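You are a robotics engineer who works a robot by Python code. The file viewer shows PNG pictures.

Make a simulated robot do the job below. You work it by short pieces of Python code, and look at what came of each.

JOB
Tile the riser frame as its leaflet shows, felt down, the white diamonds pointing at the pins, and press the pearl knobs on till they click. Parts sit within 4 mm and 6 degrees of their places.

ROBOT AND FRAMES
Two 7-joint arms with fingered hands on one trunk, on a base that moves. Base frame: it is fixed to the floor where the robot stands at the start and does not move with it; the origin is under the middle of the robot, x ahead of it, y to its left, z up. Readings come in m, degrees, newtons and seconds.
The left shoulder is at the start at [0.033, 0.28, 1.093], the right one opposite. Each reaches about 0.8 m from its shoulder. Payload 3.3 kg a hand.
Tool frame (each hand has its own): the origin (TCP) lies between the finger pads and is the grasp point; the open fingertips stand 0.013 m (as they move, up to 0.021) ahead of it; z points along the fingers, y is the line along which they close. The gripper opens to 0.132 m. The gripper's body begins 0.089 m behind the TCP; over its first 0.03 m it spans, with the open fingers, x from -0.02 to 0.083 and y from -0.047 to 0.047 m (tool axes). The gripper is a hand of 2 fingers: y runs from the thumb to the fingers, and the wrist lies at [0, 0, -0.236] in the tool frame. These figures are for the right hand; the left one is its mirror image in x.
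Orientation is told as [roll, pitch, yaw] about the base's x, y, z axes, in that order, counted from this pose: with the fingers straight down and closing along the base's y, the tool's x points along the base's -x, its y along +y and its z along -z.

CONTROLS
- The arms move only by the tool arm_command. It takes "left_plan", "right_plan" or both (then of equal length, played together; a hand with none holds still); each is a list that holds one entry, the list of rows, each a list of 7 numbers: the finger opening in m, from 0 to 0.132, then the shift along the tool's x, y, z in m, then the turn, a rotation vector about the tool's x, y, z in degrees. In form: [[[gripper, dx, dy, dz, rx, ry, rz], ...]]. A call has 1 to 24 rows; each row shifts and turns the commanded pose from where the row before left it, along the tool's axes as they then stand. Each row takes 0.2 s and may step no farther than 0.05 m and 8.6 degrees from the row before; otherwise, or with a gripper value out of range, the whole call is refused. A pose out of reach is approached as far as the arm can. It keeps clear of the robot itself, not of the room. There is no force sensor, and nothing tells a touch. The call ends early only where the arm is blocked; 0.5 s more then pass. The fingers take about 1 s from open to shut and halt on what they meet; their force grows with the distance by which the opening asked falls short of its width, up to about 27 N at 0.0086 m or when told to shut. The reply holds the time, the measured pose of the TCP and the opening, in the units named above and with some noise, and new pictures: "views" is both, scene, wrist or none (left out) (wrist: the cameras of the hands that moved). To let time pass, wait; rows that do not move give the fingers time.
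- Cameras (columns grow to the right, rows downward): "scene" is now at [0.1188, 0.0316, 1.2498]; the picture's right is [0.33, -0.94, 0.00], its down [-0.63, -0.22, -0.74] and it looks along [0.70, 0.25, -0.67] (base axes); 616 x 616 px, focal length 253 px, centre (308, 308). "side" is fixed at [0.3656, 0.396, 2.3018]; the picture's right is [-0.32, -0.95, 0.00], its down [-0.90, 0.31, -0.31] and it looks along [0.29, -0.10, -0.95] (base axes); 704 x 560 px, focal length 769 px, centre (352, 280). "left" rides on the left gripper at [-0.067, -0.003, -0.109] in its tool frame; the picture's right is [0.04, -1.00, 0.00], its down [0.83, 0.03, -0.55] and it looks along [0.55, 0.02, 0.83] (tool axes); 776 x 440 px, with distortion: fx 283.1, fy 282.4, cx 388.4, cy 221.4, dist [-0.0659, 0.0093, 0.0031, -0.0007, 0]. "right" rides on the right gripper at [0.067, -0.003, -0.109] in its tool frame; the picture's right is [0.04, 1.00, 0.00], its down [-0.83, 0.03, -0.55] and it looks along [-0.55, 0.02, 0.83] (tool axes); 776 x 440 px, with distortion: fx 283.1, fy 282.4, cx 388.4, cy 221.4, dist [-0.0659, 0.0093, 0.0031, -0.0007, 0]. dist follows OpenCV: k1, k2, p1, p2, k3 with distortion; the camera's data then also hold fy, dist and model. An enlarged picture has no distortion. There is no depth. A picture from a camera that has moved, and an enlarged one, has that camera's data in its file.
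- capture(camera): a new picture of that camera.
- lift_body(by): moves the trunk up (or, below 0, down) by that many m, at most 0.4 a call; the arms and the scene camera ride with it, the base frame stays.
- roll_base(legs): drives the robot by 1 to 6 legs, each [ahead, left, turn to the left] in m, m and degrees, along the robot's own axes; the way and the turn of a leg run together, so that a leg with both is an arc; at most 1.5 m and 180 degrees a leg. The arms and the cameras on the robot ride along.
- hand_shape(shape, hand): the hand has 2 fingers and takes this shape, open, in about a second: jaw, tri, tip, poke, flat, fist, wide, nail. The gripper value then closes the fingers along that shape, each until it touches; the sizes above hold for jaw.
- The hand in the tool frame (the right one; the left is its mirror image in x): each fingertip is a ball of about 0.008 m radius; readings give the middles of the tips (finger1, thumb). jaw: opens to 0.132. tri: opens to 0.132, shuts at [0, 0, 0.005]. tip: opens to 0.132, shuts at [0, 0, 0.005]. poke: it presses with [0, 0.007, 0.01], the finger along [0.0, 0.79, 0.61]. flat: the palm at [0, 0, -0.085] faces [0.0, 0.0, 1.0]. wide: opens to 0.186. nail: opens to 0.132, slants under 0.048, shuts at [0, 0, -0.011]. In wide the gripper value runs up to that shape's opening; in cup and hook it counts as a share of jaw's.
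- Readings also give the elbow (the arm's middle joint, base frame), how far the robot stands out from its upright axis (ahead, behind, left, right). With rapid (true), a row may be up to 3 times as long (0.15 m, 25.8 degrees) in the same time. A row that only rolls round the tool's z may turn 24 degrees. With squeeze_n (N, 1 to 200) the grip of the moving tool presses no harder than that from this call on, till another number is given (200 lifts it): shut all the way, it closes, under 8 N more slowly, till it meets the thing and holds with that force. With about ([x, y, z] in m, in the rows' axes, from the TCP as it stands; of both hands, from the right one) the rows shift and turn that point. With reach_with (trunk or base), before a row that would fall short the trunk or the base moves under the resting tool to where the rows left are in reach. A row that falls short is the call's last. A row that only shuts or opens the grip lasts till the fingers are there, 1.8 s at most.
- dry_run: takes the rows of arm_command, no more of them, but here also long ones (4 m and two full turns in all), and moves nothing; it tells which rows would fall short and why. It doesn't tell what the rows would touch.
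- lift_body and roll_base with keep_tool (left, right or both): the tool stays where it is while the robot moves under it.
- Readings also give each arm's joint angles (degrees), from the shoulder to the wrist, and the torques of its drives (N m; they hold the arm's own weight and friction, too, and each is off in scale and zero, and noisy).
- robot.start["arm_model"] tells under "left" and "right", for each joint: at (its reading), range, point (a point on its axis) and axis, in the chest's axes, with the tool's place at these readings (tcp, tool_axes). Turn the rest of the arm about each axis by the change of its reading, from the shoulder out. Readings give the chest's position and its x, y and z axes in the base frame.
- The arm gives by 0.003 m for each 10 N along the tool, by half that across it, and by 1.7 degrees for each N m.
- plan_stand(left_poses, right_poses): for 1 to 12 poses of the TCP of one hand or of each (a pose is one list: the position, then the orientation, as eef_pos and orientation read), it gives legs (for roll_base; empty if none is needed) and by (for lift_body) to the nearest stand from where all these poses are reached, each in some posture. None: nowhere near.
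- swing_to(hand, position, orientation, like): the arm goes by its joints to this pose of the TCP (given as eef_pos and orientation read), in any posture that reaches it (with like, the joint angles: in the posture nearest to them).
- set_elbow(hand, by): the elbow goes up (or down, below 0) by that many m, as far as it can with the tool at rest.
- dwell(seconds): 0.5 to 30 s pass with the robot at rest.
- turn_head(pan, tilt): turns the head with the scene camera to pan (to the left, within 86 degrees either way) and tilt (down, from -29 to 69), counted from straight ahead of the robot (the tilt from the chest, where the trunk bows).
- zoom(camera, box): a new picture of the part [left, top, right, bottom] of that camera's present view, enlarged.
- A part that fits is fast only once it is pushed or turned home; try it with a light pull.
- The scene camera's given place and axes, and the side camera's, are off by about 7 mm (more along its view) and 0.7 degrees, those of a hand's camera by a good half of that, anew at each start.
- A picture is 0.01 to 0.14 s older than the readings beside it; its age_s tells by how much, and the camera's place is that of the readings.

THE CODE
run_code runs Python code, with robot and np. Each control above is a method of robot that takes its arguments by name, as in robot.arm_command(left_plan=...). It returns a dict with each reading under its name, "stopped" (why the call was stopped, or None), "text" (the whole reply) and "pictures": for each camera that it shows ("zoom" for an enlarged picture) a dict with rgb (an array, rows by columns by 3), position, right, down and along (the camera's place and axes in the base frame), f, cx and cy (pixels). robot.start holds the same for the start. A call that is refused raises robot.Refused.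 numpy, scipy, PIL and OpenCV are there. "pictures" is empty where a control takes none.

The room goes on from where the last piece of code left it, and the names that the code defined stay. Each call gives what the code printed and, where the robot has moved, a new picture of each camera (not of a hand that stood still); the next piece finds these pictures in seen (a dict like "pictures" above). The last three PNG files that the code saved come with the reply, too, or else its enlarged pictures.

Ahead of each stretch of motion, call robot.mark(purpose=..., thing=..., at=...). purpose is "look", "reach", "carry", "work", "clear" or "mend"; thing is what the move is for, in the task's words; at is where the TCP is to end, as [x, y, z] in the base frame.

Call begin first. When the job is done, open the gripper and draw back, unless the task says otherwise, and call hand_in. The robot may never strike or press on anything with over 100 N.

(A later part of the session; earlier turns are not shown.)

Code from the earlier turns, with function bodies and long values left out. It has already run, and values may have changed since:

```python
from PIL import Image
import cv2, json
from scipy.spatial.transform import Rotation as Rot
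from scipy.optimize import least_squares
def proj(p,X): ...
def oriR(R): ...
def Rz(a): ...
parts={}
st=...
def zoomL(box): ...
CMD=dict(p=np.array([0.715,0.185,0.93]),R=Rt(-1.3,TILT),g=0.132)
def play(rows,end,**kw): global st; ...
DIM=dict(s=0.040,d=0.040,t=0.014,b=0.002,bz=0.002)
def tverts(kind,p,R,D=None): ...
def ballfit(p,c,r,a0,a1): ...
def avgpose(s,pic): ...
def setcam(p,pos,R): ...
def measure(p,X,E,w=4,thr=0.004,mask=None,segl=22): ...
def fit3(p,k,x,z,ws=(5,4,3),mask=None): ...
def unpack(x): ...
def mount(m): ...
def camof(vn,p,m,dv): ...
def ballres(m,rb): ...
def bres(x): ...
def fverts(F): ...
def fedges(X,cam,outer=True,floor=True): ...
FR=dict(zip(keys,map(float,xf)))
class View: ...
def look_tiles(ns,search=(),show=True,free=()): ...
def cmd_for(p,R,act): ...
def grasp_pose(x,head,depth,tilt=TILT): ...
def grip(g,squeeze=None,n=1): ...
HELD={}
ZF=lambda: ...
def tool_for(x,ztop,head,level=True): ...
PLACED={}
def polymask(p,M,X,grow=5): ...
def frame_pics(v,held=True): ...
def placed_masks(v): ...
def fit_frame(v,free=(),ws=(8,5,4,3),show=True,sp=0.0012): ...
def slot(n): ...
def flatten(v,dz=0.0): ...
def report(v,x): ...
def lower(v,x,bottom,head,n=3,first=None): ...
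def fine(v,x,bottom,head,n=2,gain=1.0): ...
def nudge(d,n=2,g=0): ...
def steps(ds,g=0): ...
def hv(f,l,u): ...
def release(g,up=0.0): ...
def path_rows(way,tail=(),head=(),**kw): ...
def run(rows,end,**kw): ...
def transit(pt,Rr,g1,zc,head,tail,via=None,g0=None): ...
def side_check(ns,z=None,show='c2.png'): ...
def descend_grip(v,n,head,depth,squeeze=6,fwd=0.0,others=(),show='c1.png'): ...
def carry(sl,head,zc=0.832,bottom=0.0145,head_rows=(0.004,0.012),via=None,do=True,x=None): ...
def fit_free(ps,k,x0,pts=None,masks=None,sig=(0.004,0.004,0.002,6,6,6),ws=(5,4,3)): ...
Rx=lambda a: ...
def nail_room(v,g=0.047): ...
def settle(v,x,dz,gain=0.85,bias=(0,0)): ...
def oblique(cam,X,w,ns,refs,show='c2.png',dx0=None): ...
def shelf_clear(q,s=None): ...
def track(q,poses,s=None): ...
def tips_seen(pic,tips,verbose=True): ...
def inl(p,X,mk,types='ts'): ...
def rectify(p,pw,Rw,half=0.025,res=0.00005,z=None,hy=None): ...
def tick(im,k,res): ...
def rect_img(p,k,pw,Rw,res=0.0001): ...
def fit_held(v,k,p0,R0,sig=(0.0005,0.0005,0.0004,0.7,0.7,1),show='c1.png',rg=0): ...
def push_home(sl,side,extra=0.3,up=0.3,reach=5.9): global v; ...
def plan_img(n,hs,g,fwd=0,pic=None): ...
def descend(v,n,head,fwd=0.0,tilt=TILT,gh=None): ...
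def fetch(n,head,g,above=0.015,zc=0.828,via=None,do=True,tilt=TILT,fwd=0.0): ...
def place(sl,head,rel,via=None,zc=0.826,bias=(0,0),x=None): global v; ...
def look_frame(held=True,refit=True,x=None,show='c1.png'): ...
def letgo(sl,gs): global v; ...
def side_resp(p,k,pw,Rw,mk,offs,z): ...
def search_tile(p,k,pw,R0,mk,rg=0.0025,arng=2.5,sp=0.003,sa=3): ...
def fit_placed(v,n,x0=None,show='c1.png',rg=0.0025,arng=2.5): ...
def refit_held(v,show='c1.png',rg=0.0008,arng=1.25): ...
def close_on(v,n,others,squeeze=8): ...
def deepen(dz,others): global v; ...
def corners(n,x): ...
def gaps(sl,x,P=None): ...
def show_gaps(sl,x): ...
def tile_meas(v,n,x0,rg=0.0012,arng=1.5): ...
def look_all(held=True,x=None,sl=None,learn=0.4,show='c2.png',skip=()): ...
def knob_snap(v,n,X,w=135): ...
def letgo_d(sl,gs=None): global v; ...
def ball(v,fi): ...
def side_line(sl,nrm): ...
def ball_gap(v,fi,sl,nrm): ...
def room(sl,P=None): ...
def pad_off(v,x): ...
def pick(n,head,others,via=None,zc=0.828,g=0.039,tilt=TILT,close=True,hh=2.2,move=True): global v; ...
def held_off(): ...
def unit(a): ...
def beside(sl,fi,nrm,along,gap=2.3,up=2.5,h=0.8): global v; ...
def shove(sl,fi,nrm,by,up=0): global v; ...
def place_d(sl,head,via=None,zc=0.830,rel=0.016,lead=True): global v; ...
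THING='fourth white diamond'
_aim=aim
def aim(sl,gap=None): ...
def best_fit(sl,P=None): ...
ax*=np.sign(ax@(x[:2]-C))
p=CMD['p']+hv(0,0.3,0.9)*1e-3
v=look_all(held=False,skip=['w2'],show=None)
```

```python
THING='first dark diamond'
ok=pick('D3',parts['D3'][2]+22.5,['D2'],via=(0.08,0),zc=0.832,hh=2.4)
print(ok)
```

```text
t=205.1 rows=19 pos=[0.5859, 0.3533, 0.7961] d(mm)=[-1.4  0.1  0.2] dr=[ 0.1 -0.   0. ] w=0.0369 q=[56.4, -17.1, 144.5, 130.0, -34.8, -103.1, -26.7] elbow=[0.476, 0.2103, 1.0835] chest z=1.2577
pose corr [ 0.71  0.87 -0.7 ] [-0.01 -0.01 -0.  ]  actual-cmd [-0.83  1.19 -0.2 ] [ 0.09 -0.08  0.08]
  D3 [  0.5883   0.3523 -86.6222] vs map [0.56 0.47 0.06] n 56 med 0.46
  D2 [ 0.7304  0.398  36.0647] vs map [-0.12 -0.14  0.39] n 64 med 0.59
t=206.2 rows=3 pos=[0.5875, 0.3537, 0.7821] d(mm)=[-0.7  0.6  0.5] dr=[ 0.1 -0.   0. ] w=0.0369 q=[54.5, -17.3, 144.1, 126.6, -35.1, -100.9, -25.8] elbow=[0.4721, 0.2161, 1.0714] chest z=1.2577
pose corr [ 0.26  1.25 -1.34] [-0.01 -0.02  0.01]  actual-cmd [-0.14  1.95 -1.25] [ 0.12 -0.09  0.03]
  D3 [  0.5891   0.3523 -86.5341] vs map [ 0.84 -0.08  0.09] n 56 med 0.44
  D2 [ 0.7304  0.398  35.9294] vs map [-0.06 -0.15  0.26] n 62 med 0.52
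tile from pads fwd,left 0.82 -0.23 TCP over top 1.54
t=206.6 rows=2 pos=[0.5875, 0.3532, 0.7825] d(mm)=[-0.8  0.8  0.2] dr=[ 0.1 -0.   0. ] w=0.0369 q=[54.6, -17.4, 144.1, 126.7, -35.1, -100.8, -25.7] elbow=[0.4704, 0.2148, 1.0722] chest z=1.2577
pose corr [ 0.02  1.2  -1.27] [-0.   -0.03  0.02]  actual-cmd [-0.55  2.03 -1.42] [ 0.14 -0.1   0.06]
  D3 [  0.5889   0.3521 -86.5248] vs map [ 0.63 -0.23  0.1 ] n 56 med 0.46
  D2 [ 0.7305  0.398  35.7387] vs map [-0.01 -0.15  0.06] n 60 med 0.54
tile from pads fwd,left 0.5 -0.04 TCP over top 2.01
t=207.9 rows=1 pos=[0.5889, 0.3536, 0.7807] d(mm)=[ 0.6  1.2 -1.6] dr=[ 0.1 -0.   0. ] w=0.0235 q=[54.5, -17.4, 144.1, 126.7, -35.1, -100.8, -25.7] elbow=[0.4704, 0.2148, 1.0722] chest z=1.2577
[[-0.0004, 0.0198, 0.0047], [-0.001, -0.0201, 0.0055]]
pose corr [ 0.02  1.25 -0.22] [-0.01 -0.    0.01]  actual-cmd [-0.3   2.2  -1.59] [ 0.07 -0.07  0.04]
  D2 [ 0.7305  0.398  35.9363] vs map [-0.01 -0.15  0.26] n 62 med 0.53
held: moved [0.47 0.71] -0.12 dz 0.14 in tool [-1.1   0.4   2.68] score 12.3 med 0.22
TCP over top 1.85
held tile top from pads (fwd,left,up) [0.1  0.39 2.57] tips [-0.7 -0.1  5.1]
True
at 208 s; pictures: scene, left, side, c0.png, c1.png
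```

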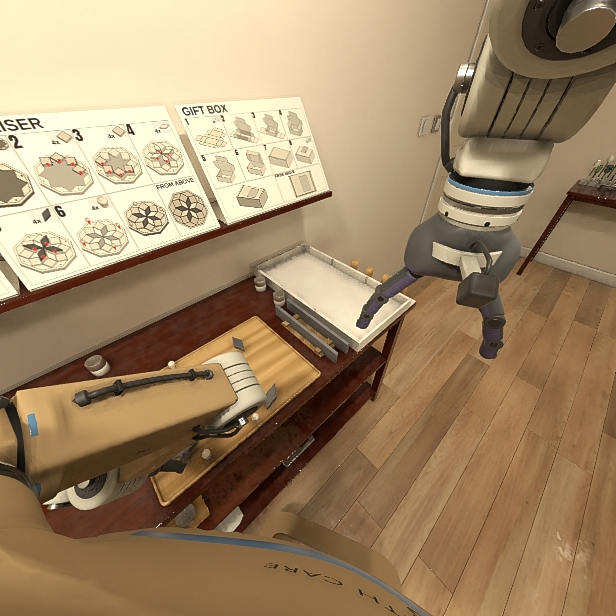

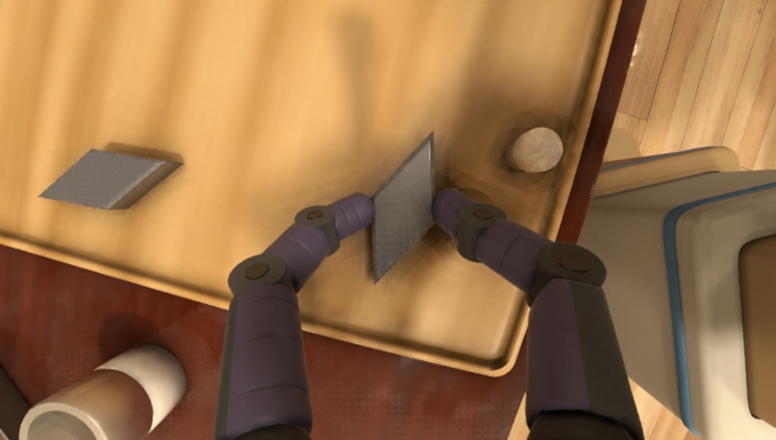

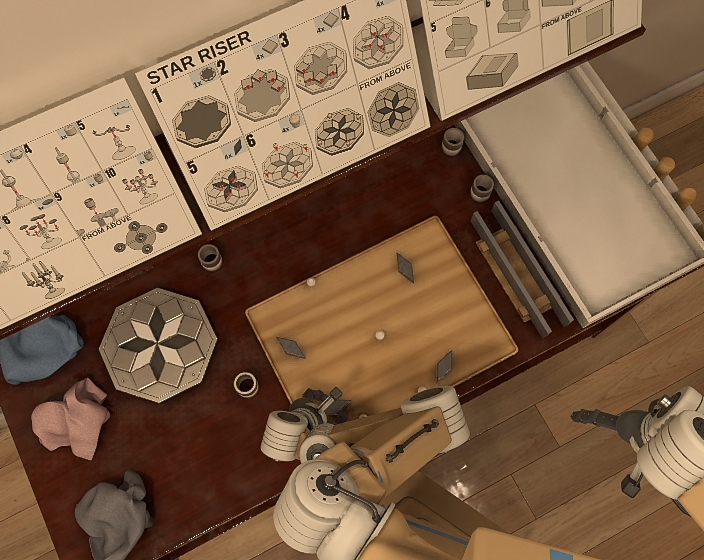

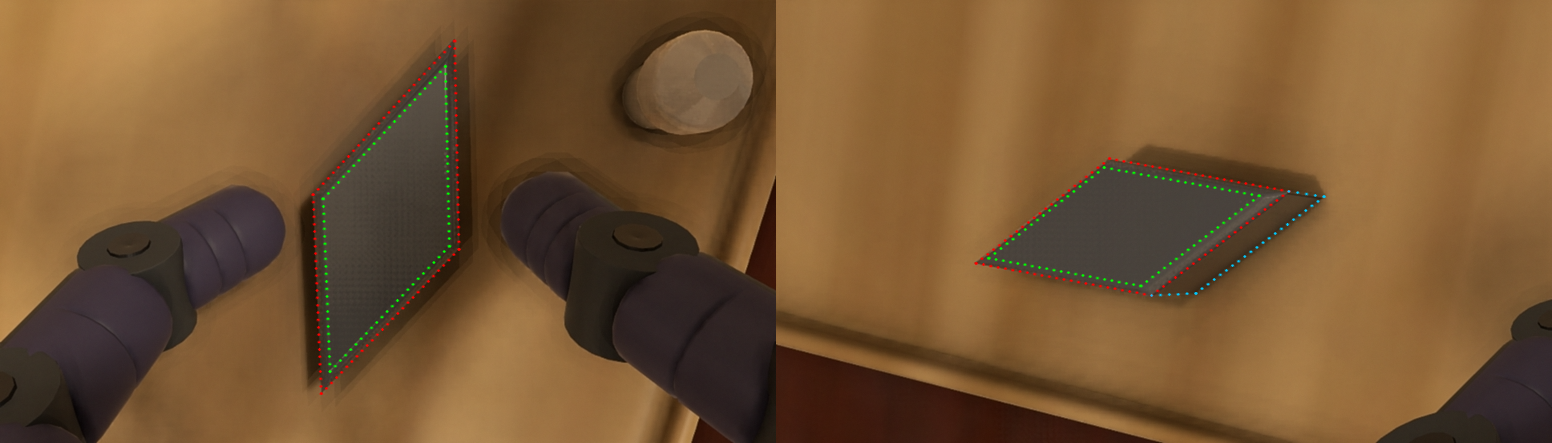

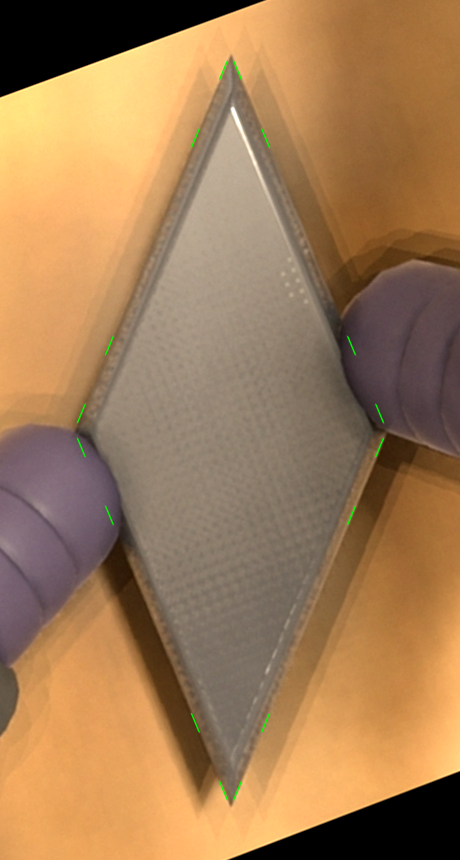

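```python
a=knob_snap(v,'K3',[0.547,0.305,0.781])
def aim(sl,gap=None):
    if sl[0]=='w': return _aim(sl,0.55)
    x0=slot(sl)
    d=least_squares(lambda d:np.r_[np.exp(-np.concatenate(list(gaps(sl,x0+d*[1e-3,1e-3,1]).values()))/0.8),0.01*d],np.zeros(3)).x
    return x0+d*[1e-3,1e-3,1]
for d in ['d0','d1','d2','d3']: x=aim(d); print(((x-slot(d))*[1e3,1e3,1]).round(2)); show_gaps(d,x)
def place_d(sl,head,via=None,zc=0.830,rel=0.0158):
    global v
    carry(sl,head,zc=zc,via=via,bottom=0.0178,x=aim(sl)); print('shelf',shelf_clear(np.array(st['left_joint angles'])))
    if st['left_width']<0.0215: print('LOST'); return
    v=look_all(sl=sl); x=aim(sl); sh=0.6-1.4*held_off()[0]
    if np.linalg.norm(v.held[0][:2]-x[:2])>0.004: print('far off, stopped'); return
    settle(v,x,ZF()+DIM['t']+rel-v.p[2],gain=0.7,bias=(-0.3*sh,-0.1)); v=look_all(sl=sl); print('expected shift',round(0.6-1.4*held_off()[0],2))
t=carry('d1',9,zc=0.832,via=(0.08,0),bottom=0.0178,do=False); print(t)
if 'every row' in t[0]: place_d('d1',9,via=(0.08,0),zc=0.832)
```

```text
[-0.   -0.74  0.77]
gaps d0 {'s1': [0.9, 1.56], 's2': [1.16, 1.09], 'w0': [1.2, 1.08], 'w1': [1.31, 0.98]}
[0.4  0.14 0.18]
gaps d1 {'s3': [0.65, 0.96], 's4': [0.61, 0.47], 'w1': [1.06, 0.31], 'w2': [0.71, 0.82]}
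[0.07 1.1  0.3 ]
gaps d2 {'s6': [0.77, 1.51], 's5': [0.72, 0.82], 'w3': [0.79, 0.74], 'w2': [0.91, 1.1]}
[ 0.26 -0.3   0.21]
gaps d3 {'s7': [1.17, 1.17], 's0': [1.0, 0.99], 'w0': [1.52, 0.99], 'w3': [1.06, 0.94]}
('every row is in reach', 16)
t=211.6 rows=16 pos=[0.7808, 0.6573, 0.809] d(mm)=[-0.9  0.3  0.3] dr=[ 0.1  0.2 -0. ] w=0.0232 q=[16.7, 11.4, 107.0, 96.2, -13.7, -82.5, 55.4] elbow=[0.5081, 0.4255, 0.9878] chest z=1.2576
shelf [0.212 0.135]
frame: pose corr [-0.1  -0.29  0.38] [-0.01  0.01 -0.01]  actual-cmd [-1.37 -0.07  0.42] [ 0.17  0.18 -0.07] n 42 med 0.16
tiles: corr [-0.01 -0.19 -0.04  0.03] {'s6': [0.1, -0.3, 0.1], 's7': [0.4, -0.1, 0.3], 's1': [0.3, 0.1, 0.2], 's2': [-0.1, 0.0, 0.3], 's4': [0.3, 0.3, 0.4], 'w0': [-0.1, -0.1, -0.1], 'w1': [-0.1, -0.1, 0.3], 'w3': [-0.2, 0.1, 0.0]}
held: moved [-0.01  0.05] -0.06 dz -0.11 in tool [-1.09  0.45  2.67] score 11.2 med 0.17
gaps d1 {'s3': [1.32, 1.55], 's4': [-0.57, -0.85], 'w1': [2.31, 1.45], 'w2': [0.07, 0.1]}
tile-slot mm [-0.96 -0.82] in hand axes (fwd,left) [-1.08 -0.65] yaw -0.11 bottom over floor 17.88
TCP over tiles 19.73
held tile top from pads (fwd,left,up) [0.11 0.44 2.57] tips [-0.7 -0.1  5.1]
ask [0.55 0.45] -3.93 0
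t=213.0 rows=3 pos=[0.783, 0.657, 0.8038] d(mm)=[ 0.8 -0.4 -1. ] dr=[ 0.2  0.1 -0. ] w=0.0233 q=[16.5, 11.4, 107.0, 95.3, -13.5, -81.6, 55.4] elbow=[0.5037, 0.4251, 0.9869] chest z=1.2576
frame: pose corr [-0.93 -0.17  0.49] [-0.    0.01  0.01]  actual-cmd [-0.95 -0.19  0.57] [ 0.14  0.15 -0.07] n 41 med 0.13
tiles: corr [-0.08 -0.21  0.08  0.04] {'s6': [0.1, -0.3, -0.1], 's1': [0.2, 0.1, 0.2], 's2': [-0.1, 0.0, 0.2], 's4': [0.1, 0.2, 0.1], 'w0': [-0.1, -0.0, -0.1], 'w1': [0.4, -0.8, -1.3], 'w3': [-0.1, 0.0, 0.0]}
held: moved [-0.2  -0.05] -0.2 dz 0.17 in tool [-0.91  0.43  2.58] score 10.9 med 0.43
gaps d1 {'s3': [1.2, 1.29], 's4': [0.09, -0.33], 'w1': [1.61, 0.77], 'w2': [0.22, 0.13]}
tile-slot mm [-0.24 -0.57] in hand axes (fwd,left) [-0.33 -0.52] yaw -0.23 bottom over floor 14.21
TCP over tiles 16.06
held tile top from pads (fwd,left,up) [-0.1   0.42  2.57] tips [-0.7 -0.1  5.1]
expected shift 0.74
at 213 s; pictures: scene, left, side, c2.png, c1.png
```

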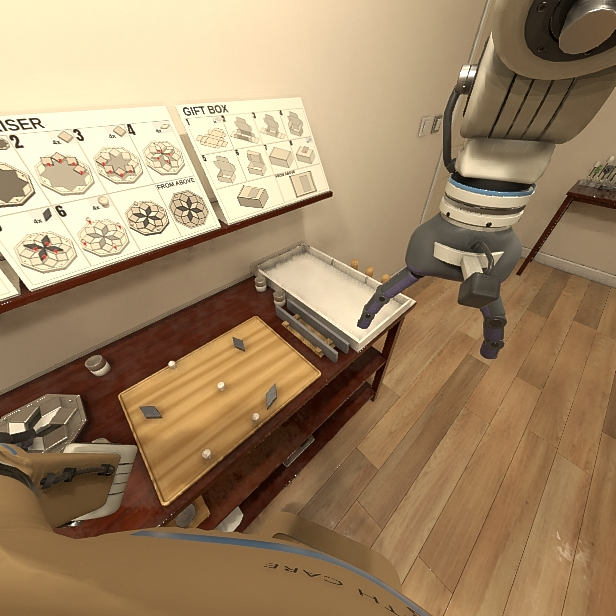

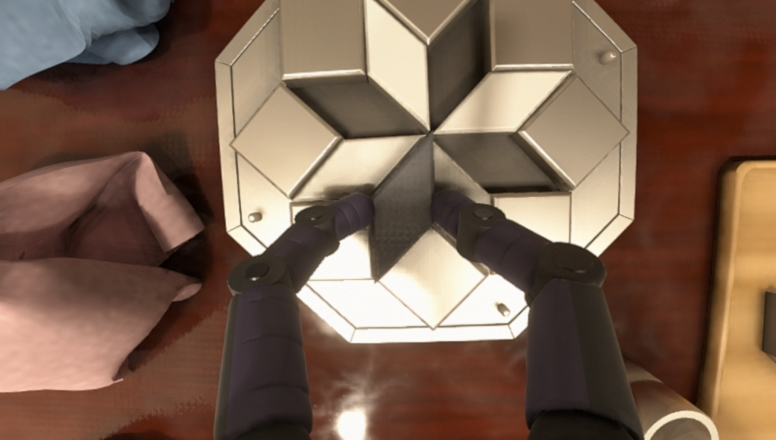

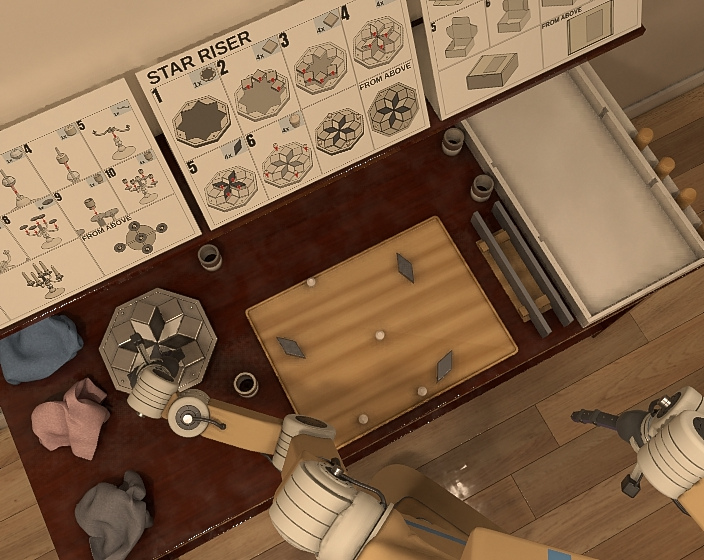

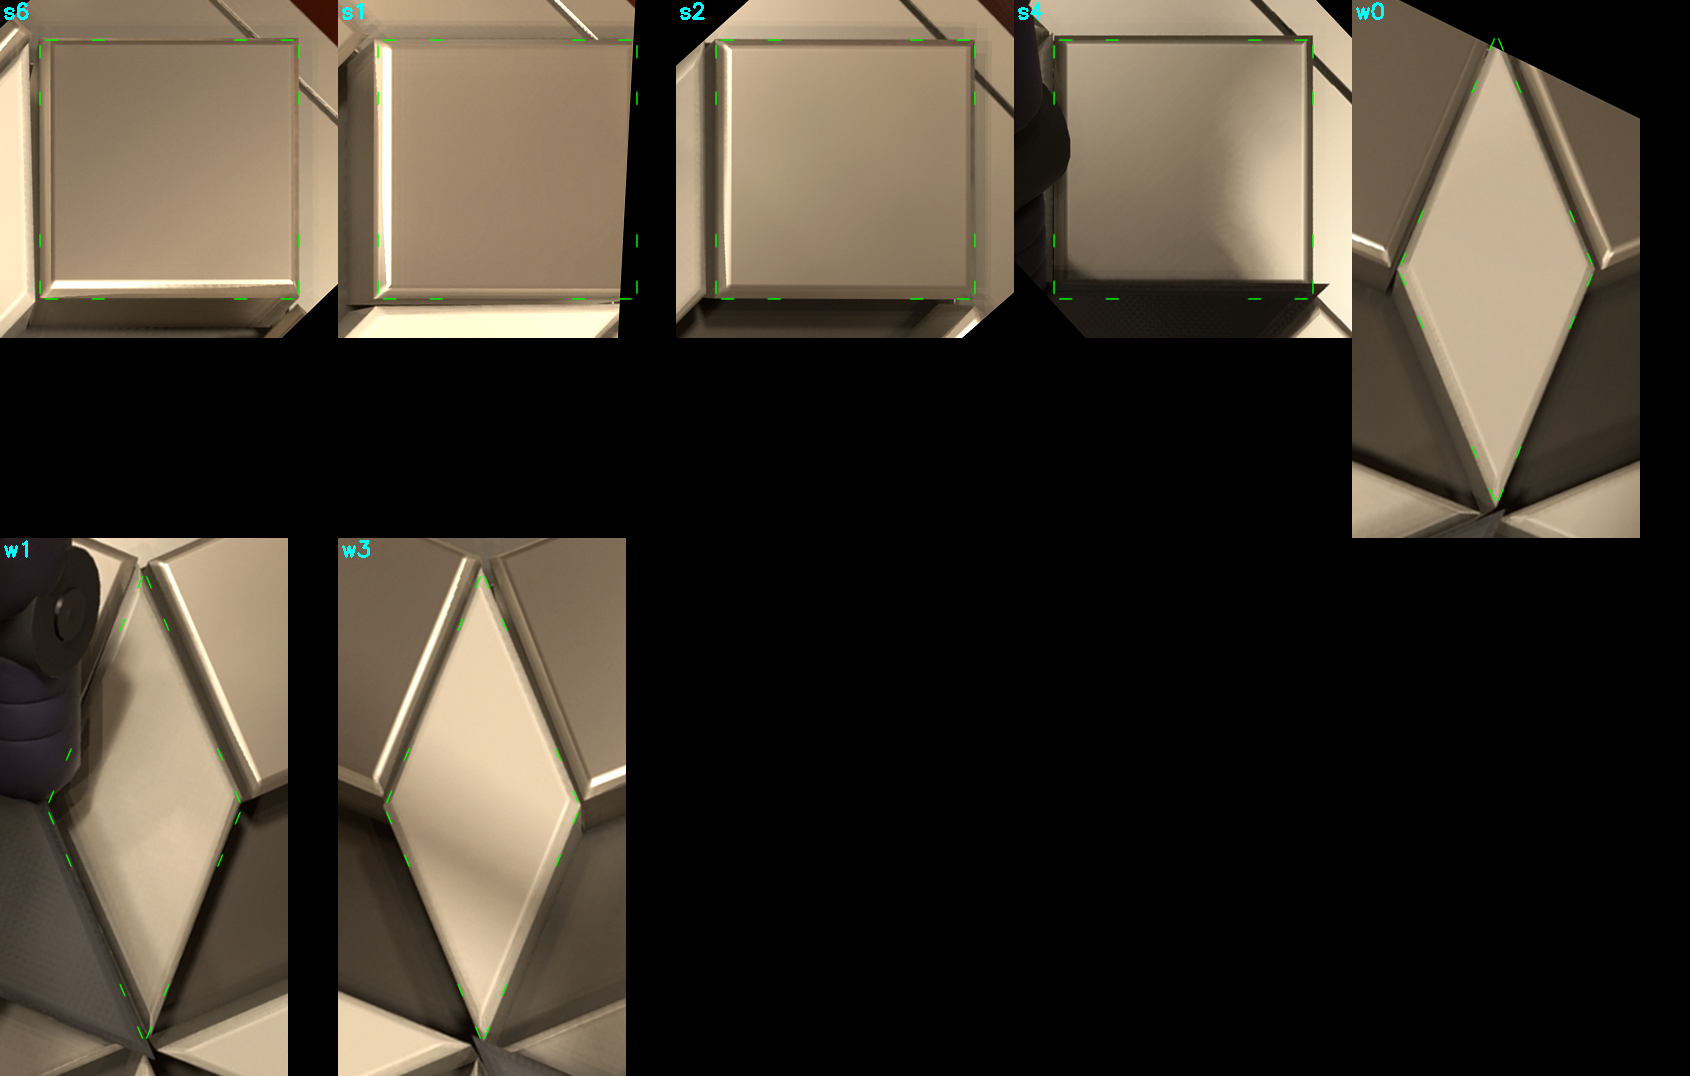

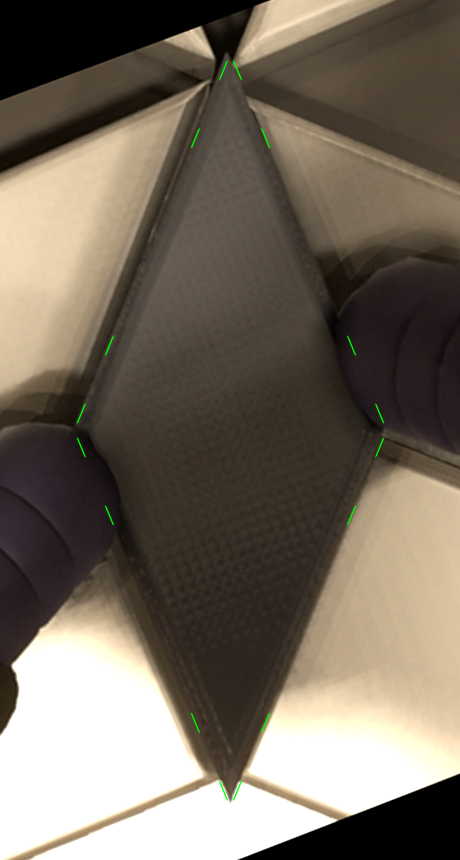

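```python
def setoff(n,rad,ccw,yaw):
    s=slot(n); an=np.degrees(np.arctan2(s[1]-FR['y'],s[0]-FR['x'])); PLACED[n]=s+np.r_[(Rz(an)@[rad*1e-3,ccw*1e-3,0])[:2],yaw]
def offs(n):
    s=slot(n); an=np.degrees(np.arctan2(s[1]-FR['y'],s[0]-FR['x'])); return np.r_[Rz(-an)[:2,:2]@(PLACED[n][:2]-s[:2])*1e3,PLACED[n][2]-s[2]].round(2)
print({n:offs(n).tolist() for n in PLACED})
setoff('w1',-0.44,0.28,1.2)
HELD['p']=np.array([-1.09,0.45,2.67])*1e-3; HELD['R']=v.R.T@Rz(0.2)@v.R@HELD['R']
def plan_view(v,X,half=0.06,res=0.0001,held=True,name='c1.png',gamma=0.6):
    """the view laid onto the plane of the seated tiles' shoulders, with the mapped outlines"""
    hd=oriR(v.R)[2]; Rw=Rz(hd); zs=ZF()+DIM['t']+0.0004-DIM['bz']; X=np.r_[X[:2],zs]; n=int(round(2*half/res)); im=np.zeros((n,n,3),np.uint8); full=v.cam(v.full0)
    g=half-np.arange(n)*res; P=(np.stack(np.broadcast_arrays(g[:,None],g[None,:],0.),-1).reshape(-1,3)@Rw.T+X); uvf=proj(full,P)
    l,t=uvf.min(0); r_,b=uvf.max(0); w=200; h=w*440/776
    for x0 in np.linspace(l-5,r_+5-w,int(np.ceil((r_-l+10)/w*1.15))):
        for y0 in np.linspace(t-5,b+5-h,int(np.ceil((b-t+10)/h*1.15))):
            x0=min(max(x0,0),776-w); y0=min(max(y0,0),439-h); z=v.cam(zoomL([round(x0),round(y0),round(x0+w),round(y0+h)])); uv=proj(z,P).reshape(n,n,2).astype(np.float32)-0.5
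            H,W=z['rgb'].shape[:2]; ok=(uv[...,0]>2)&(uv[...,0]<W-3)&(uv[...,1]>2)&(uv[...,1]<H-3); a=cv2.remap(z['rgb'],uv,None,cv2.INTER_CUBIC).astype(float); seen_=ok&(im.sum(2)>0)
            if seen_.sum()>500: a*=np.median(im[seen_].sum(1)/np.maximum(1,a[seen_].sum(1)))
            new=ok&~seen_; im[new]=np.clip(a[new],1,255)
    im=(255*(im/255.)**gamma).astype(np.uint8); px=lambda q:(half-((q-X)@Rw)[[1,0]])/res
    def dash(Cs,col):
        for i in range(4):
            a,b=Cs[i],Cs[(i+1)%4]
            for t0,t1 in ((0.03,0.09),(0.27,0.33),(0.67,0.73),(0.91,0.97)): cv2.line(im,tuple(int(q*16) for q in px(a+t0*(b-a))),tuple(int(q*16) for q in px(a+t1*(b-a))),col,1,cv2.LINE_AA,4)
    for n_,x in PLACED.items():
        if n_[0]!='k': dash(np.c_[corners(n_,x),zs*np.ones(4)],(0,255,0))
    if held:
        T=tverts('D',v.p+v.R@HELD['p']+[0,0,0.0005],v.R@HELD['R'])[4:8]; c=np.array(full['position']); dash(c+(T-c)*((zs-c[2])/(T[:,2]-c[2]))[:,None],(255,0,0))
    Image.fromarray(im).save(name)
plan_view(v,slot('d1'),half=0.066,res=0.0001)
pw,Rw=v.p+v.R@HELD['p'],v.R@HELD['R']; show_gaps('d1',[pw[0],pw[1],Rot.from_matrix(Rw).as_euler('xyz',degrees=True)[2]]); report(v,aim('d1'))
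```

```text
{'s6': [0.31, -0.28, -0.74], 's7': [0.85, -0.26, 0.25], 's0': [0.76, -0.39, 0.21], 's1': [0.62, 0.16, -0.08], 's2': [0.41, -0.02, 1.01], 's3': [0.56, 0.35, -0.25], 's4': [-0.29, -0.58, 0.49], 's5': [-0.42, -0.07, 0.15], 'w0': [0.11, -0.21, 0.91], 'w1': [-0.56, 0.39, 1.07], 'w3': [-0.61, -0.07, 0.39], 'w2': [-0.25, -0.55, 0.03]}
gaps d1 {'s3': [1.16, 1.4], 's4': [0.12, -0.16], 'w1': [1.57, 0.78], 'w2': [0.22, 0.27]}
tile-slot mm [-0.16 -0.53] in hand axes (fwd,left) [-0.25 -0.5 ] yaw -0.09 bottom over floor 14.21
at 213 s; pictures: c1.png
```

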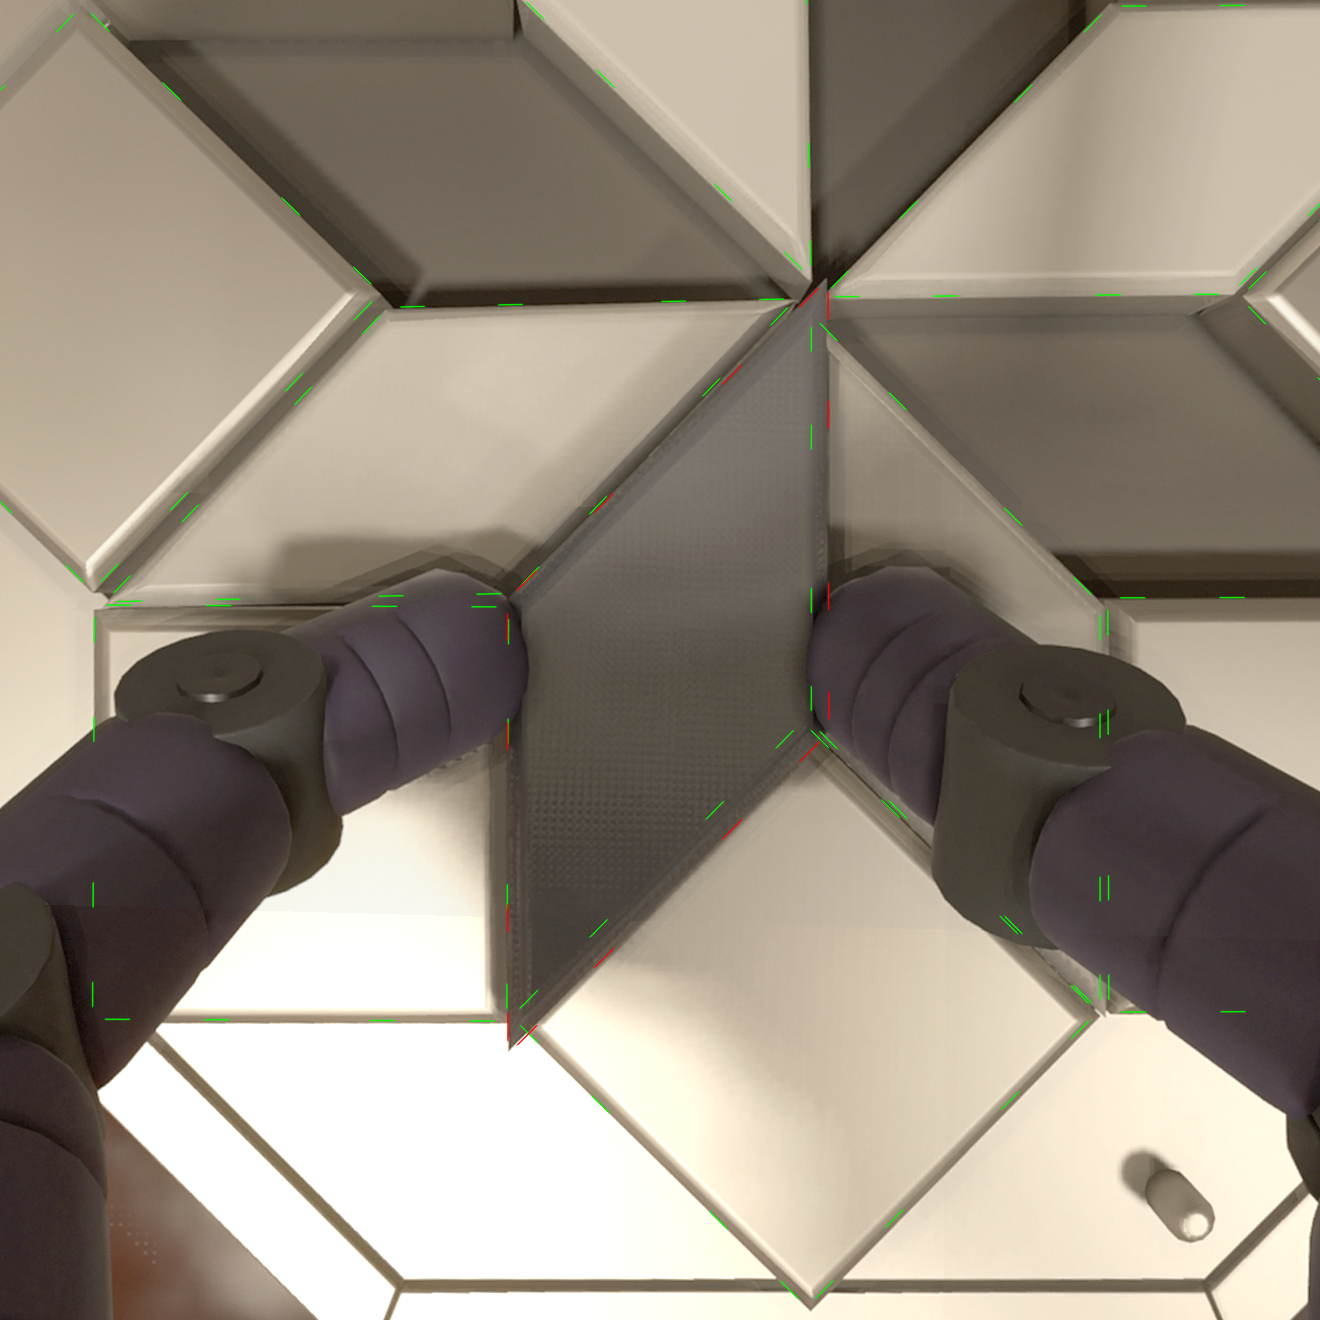

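```python
PLACED['s4'][:2]+=unit(234.4)*0.0004
_look_all=look_all
def look_all(held=True,x=None,sl=None,learn=0.0,show=None,skip=(),refit=True):
    if held and not refit:
        HELDp,HELDR=HELD['p'].copy(),HELD['R'].copy(); v=_look_all(held,None,None,learn,show,skip); HELD.update(p=HELDp,R=HELDR); v.held=(v.p+v.R@HELDp,v.R@HELDR)
        if sl: pw,Rw=v.held; show_gaps(sl,[pw[0],pw[1],Rot.from_matrix(Rw).as_euler('xyz',degrees=True)[2]]); report(v,aim(sl))
        return v
    return _look_all(held,x,sl,learn,show,skip)
v.held=(v.p+v.R@HELD['p'],v.R@HELD['R'])
letgo_d('d1'); plan_view(v,slot('d1'),half=0.055,held=False,name='c2.png')
```

```text
t=214.3 rows=3 pos=[0.783, 0.6569, 0.8037] d(mm)=[ 0.8 -0.5 -1.1] dr=[ 0.2  0.1 -0.2] w=0.0305 q=[16.5, 11.4, 106.9, 95.1, -13.5, -81.6, 55.4] elbow=[0.5075, 0.4266, 0.9847] chest z=1.2576
[[0.0001, 0.0234, 0.0052], [-0.0004, -0.0232, 0.005]]
frame: pose corr [-0.93 -0.25  0.42] [-0.01  0.01  0.05]  actual-cmd [-0.9  -0.35  0.35] [ 0.13  0.17 -0.14] n 40 med 0.14
tiles: corr [ 0.01 -0.26 -0.1   0.06] {'s6': [0.0, -0.2, -0.1], 's1': [0.2, 0.0, 0.1], 's2': [0.0, 0.0, 0.1], 's3': [-0.1, -0.2, -0.3], 's4': [0.0, -0.0, 0.2], 'w0': [-0.1, -0.1, -0.0], 'w1': [0.0, 0.3, -0.5], 'w3': [-0.1, 0.1, 0.1], 'w2': [-0.1, -0.1, -0.3]}
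TCP over tiles 15.66
d1 off (radial,ccw) mm [-0.22 -0.68] yaw 1.03 seen [6, 6, 6, 6] score 12.7 med 0.33
moved on release (fwd,left) [0.13 0.97]
gaps d1 {'s3': [0.1, 1.0], 's4': [0.74, 1.12], 'w1': [0.2, 0.08], 'w2': [1.09, 1.8]}
at 214 s; pictures: scene, left, side, c1.png, c2.png
```

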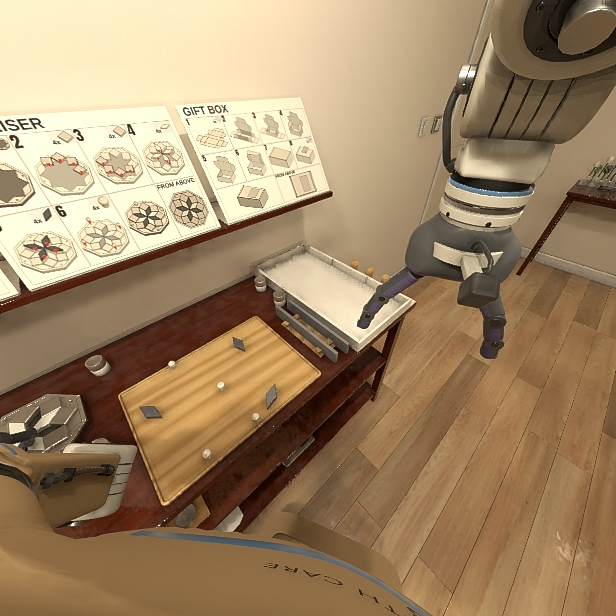

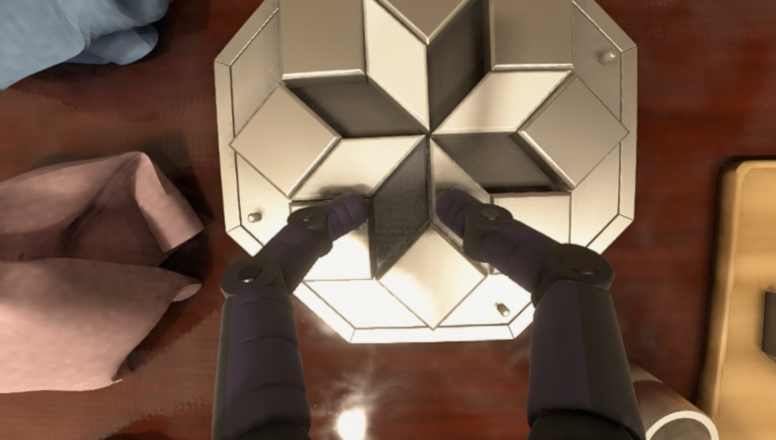

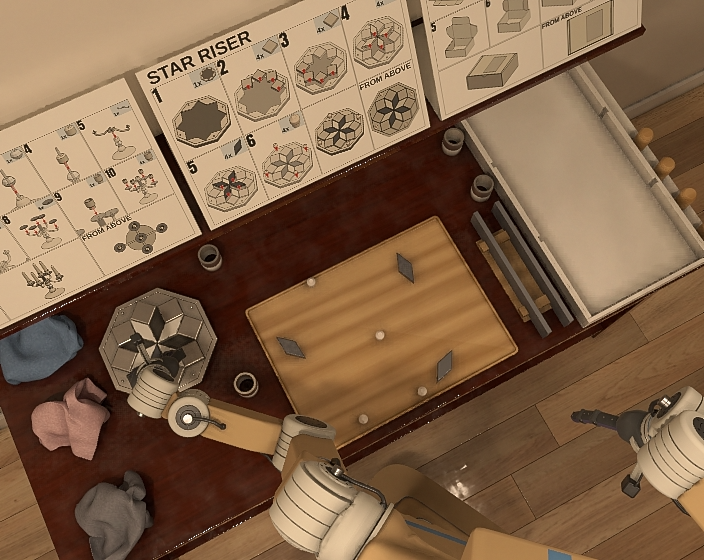

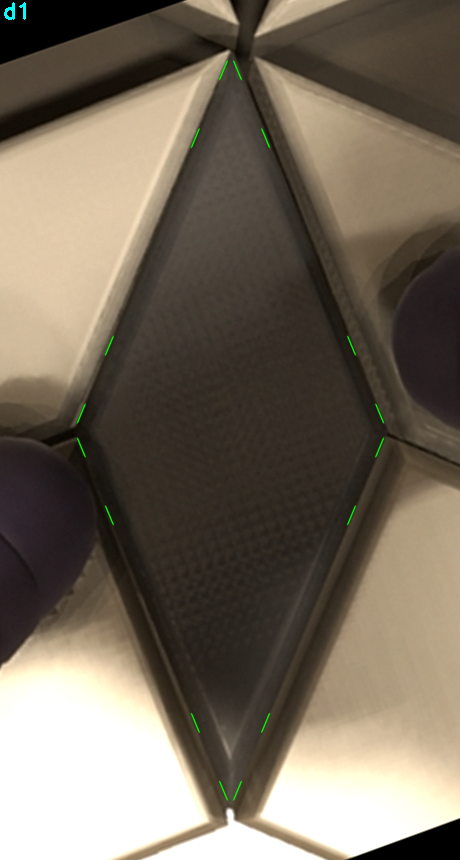

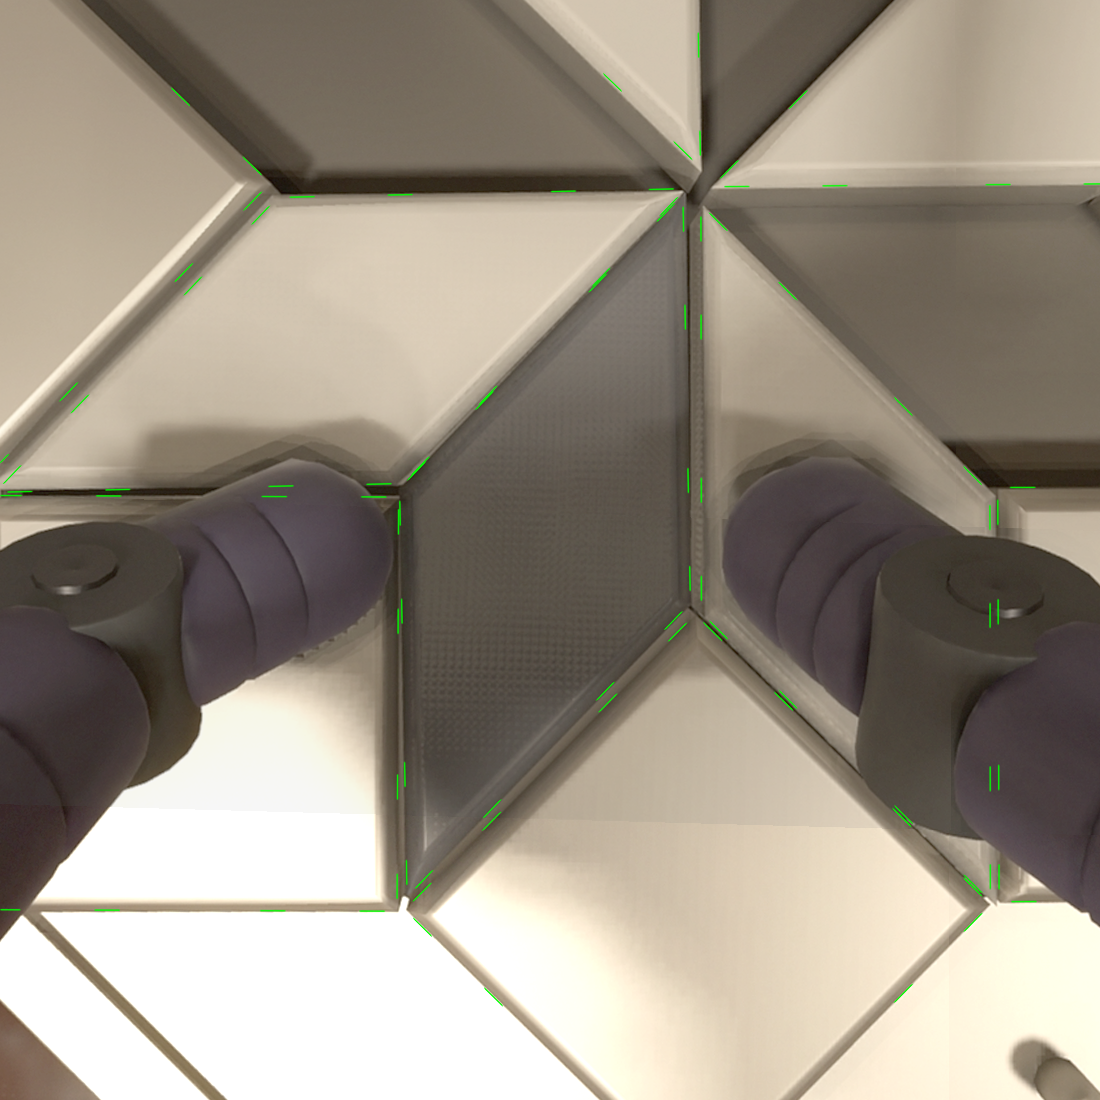

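```python
PLACED['w1'],_=fit_placed(v,'w1',PLACED['w1'],show=None,rg=0.001)
THING='second dark diamond'
t=fetch('D2',parts['D2'][2]-22.5,0.039,zc=0.830,via=(0.045,0),do=False); print(t)
ok=pick('D2',parts['D2'][2]-22.5,[],via=(0.045,0),zc=0.830,hh=2.4)
print(ok)
```

```text
w1 off (radial,ccw) mm [-0.09  0.06] yaw 0.51 seen [1, 6, 6, 6] score 12.8 med 0.25
('every row is in reach', 13)
t=217.1 rows=12 pos=[0.7279, 0.3976, 0.7945] d(mm)=[-1.   0.5 -1.4] dr=[ 0.2  0.2 -0. ] w=0.0393 q=[-24.4, 20.6, 12.0, 117.2, 15.1, -82.8, 140.7] elbow=[0.433, 0.565, 1.0001] chest z=1.2589
pose corr [ 0.    0.   -0.75] [ 0. -0. -0.]  actual-cmd [-1.24  0.82 -1.73] [ 0.25  0.21 -0.04]
  D2 [ 0.7303  0.3972 36.0512] vs map [-0.23 -1.02  0.38] n 56 med 0.52
t=218.2 rows=3 pos=[0.7288, 0.3964, 0.7824] d(mm)=[-0.7  0.6 -0.8] dr=[ 0.3  0.1 -0. ] w=0.0393 q=[-24.1, 20.6, 10.9, 114.8, 15.5, -80.4, 141.2] elbow=[0.4313, 0.5651, 1.0051] chest z=1.2589
pose corr [-0.   -0.    0.59] [-0.  0.  0.]  actual-cmd [-1.12  1.31 -0.44] [ 0.23  0.15 -0.09]
  D2 [ 0.7306  0.3979 35.0332] vs map [ 0.37  0.72 -1.02] n 55 med 0.4
tile from pads fwd,left 0.3 0.17 TCP over top 3.89
t=218.6 rows=2 pos=[0.7283, 0.3956, 0.7817] d(mm)=[-1.4 -0.4 -0.3] dr=[ 0.3  0.1 -0.1] w=0.0393 q=[-24.1, 20.7, 10.6, 114.6, 15.6, -80.3, 141.4] elbow=[0.432, 0.5639, 1.0006] chest z=1.2589
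pose corr [-0.   -0.    0.25] [-0.  0. -0.]  actual-cmd [-1.88  0.6   0.03] [ 0.22  0.15 -0.11]
  D2 [ 0.7303  0.3973 36.6344] vs map [0.07 0.17 0.58] n 53 med 0.61
tile from pads fwd,left 0.55 0.14 TCP over top 3.24
t=219.1 rows=2 pos=[0.7293, 0.3969, 0.7801] d(mm)=[-0.7  0.8 -1.3] dr=[ 0.3  0.1 -0. ] w=0.0393 q=[-24.0, 20.5, 10.9, 114.4, 15.5, -80.1, 141.2] elbow=[0.4312, 0.564, 1.0025] chest z=1.2589
pose corr [ 0.  -0.  -0.5] [ 0. -0.  0.]  actual-cmd [-1.41  1.13 -1.49] [ 0.26  0.15 -0.07]
  D2 [ 0.7302  0.3975 35.8681] vs map [-0.04  0.31 -0.18] n 56 med 0.4
tile from pads fwd,left -0.5 -0.18 TCP over top 1.09
t=220.4 rows=1 pos=[0.7293, 0.3969, 0.78] d(mm)=[-0.7  0.8 -1.4] dr=[ 0.3  0.1 -0. ] w=0.0275 q=[-24.0, 20.5, 10.9, 114.4, 15.5, -80.1, 141.2] elbow=[0.4312, 0.564, 1.0025] chest z=1.2589
[[0.0, 0.0189, 0.0037], [-0.0008, -0.021, 0.0037]]
held: moved [-0.68 -0.4 ] 0.47 dz -0.03 in tool [-0.13 -0.42  1.7 ] score 12.3 med 0.35
TCP over top 1.44
held tile top from pads (fwd,left,up) [-1.2  -0.44  2.98] tips [-0.4 -1.1  3.7]
True
at 220 s; pictures: scene, left, side, c0.png, c1.png
```

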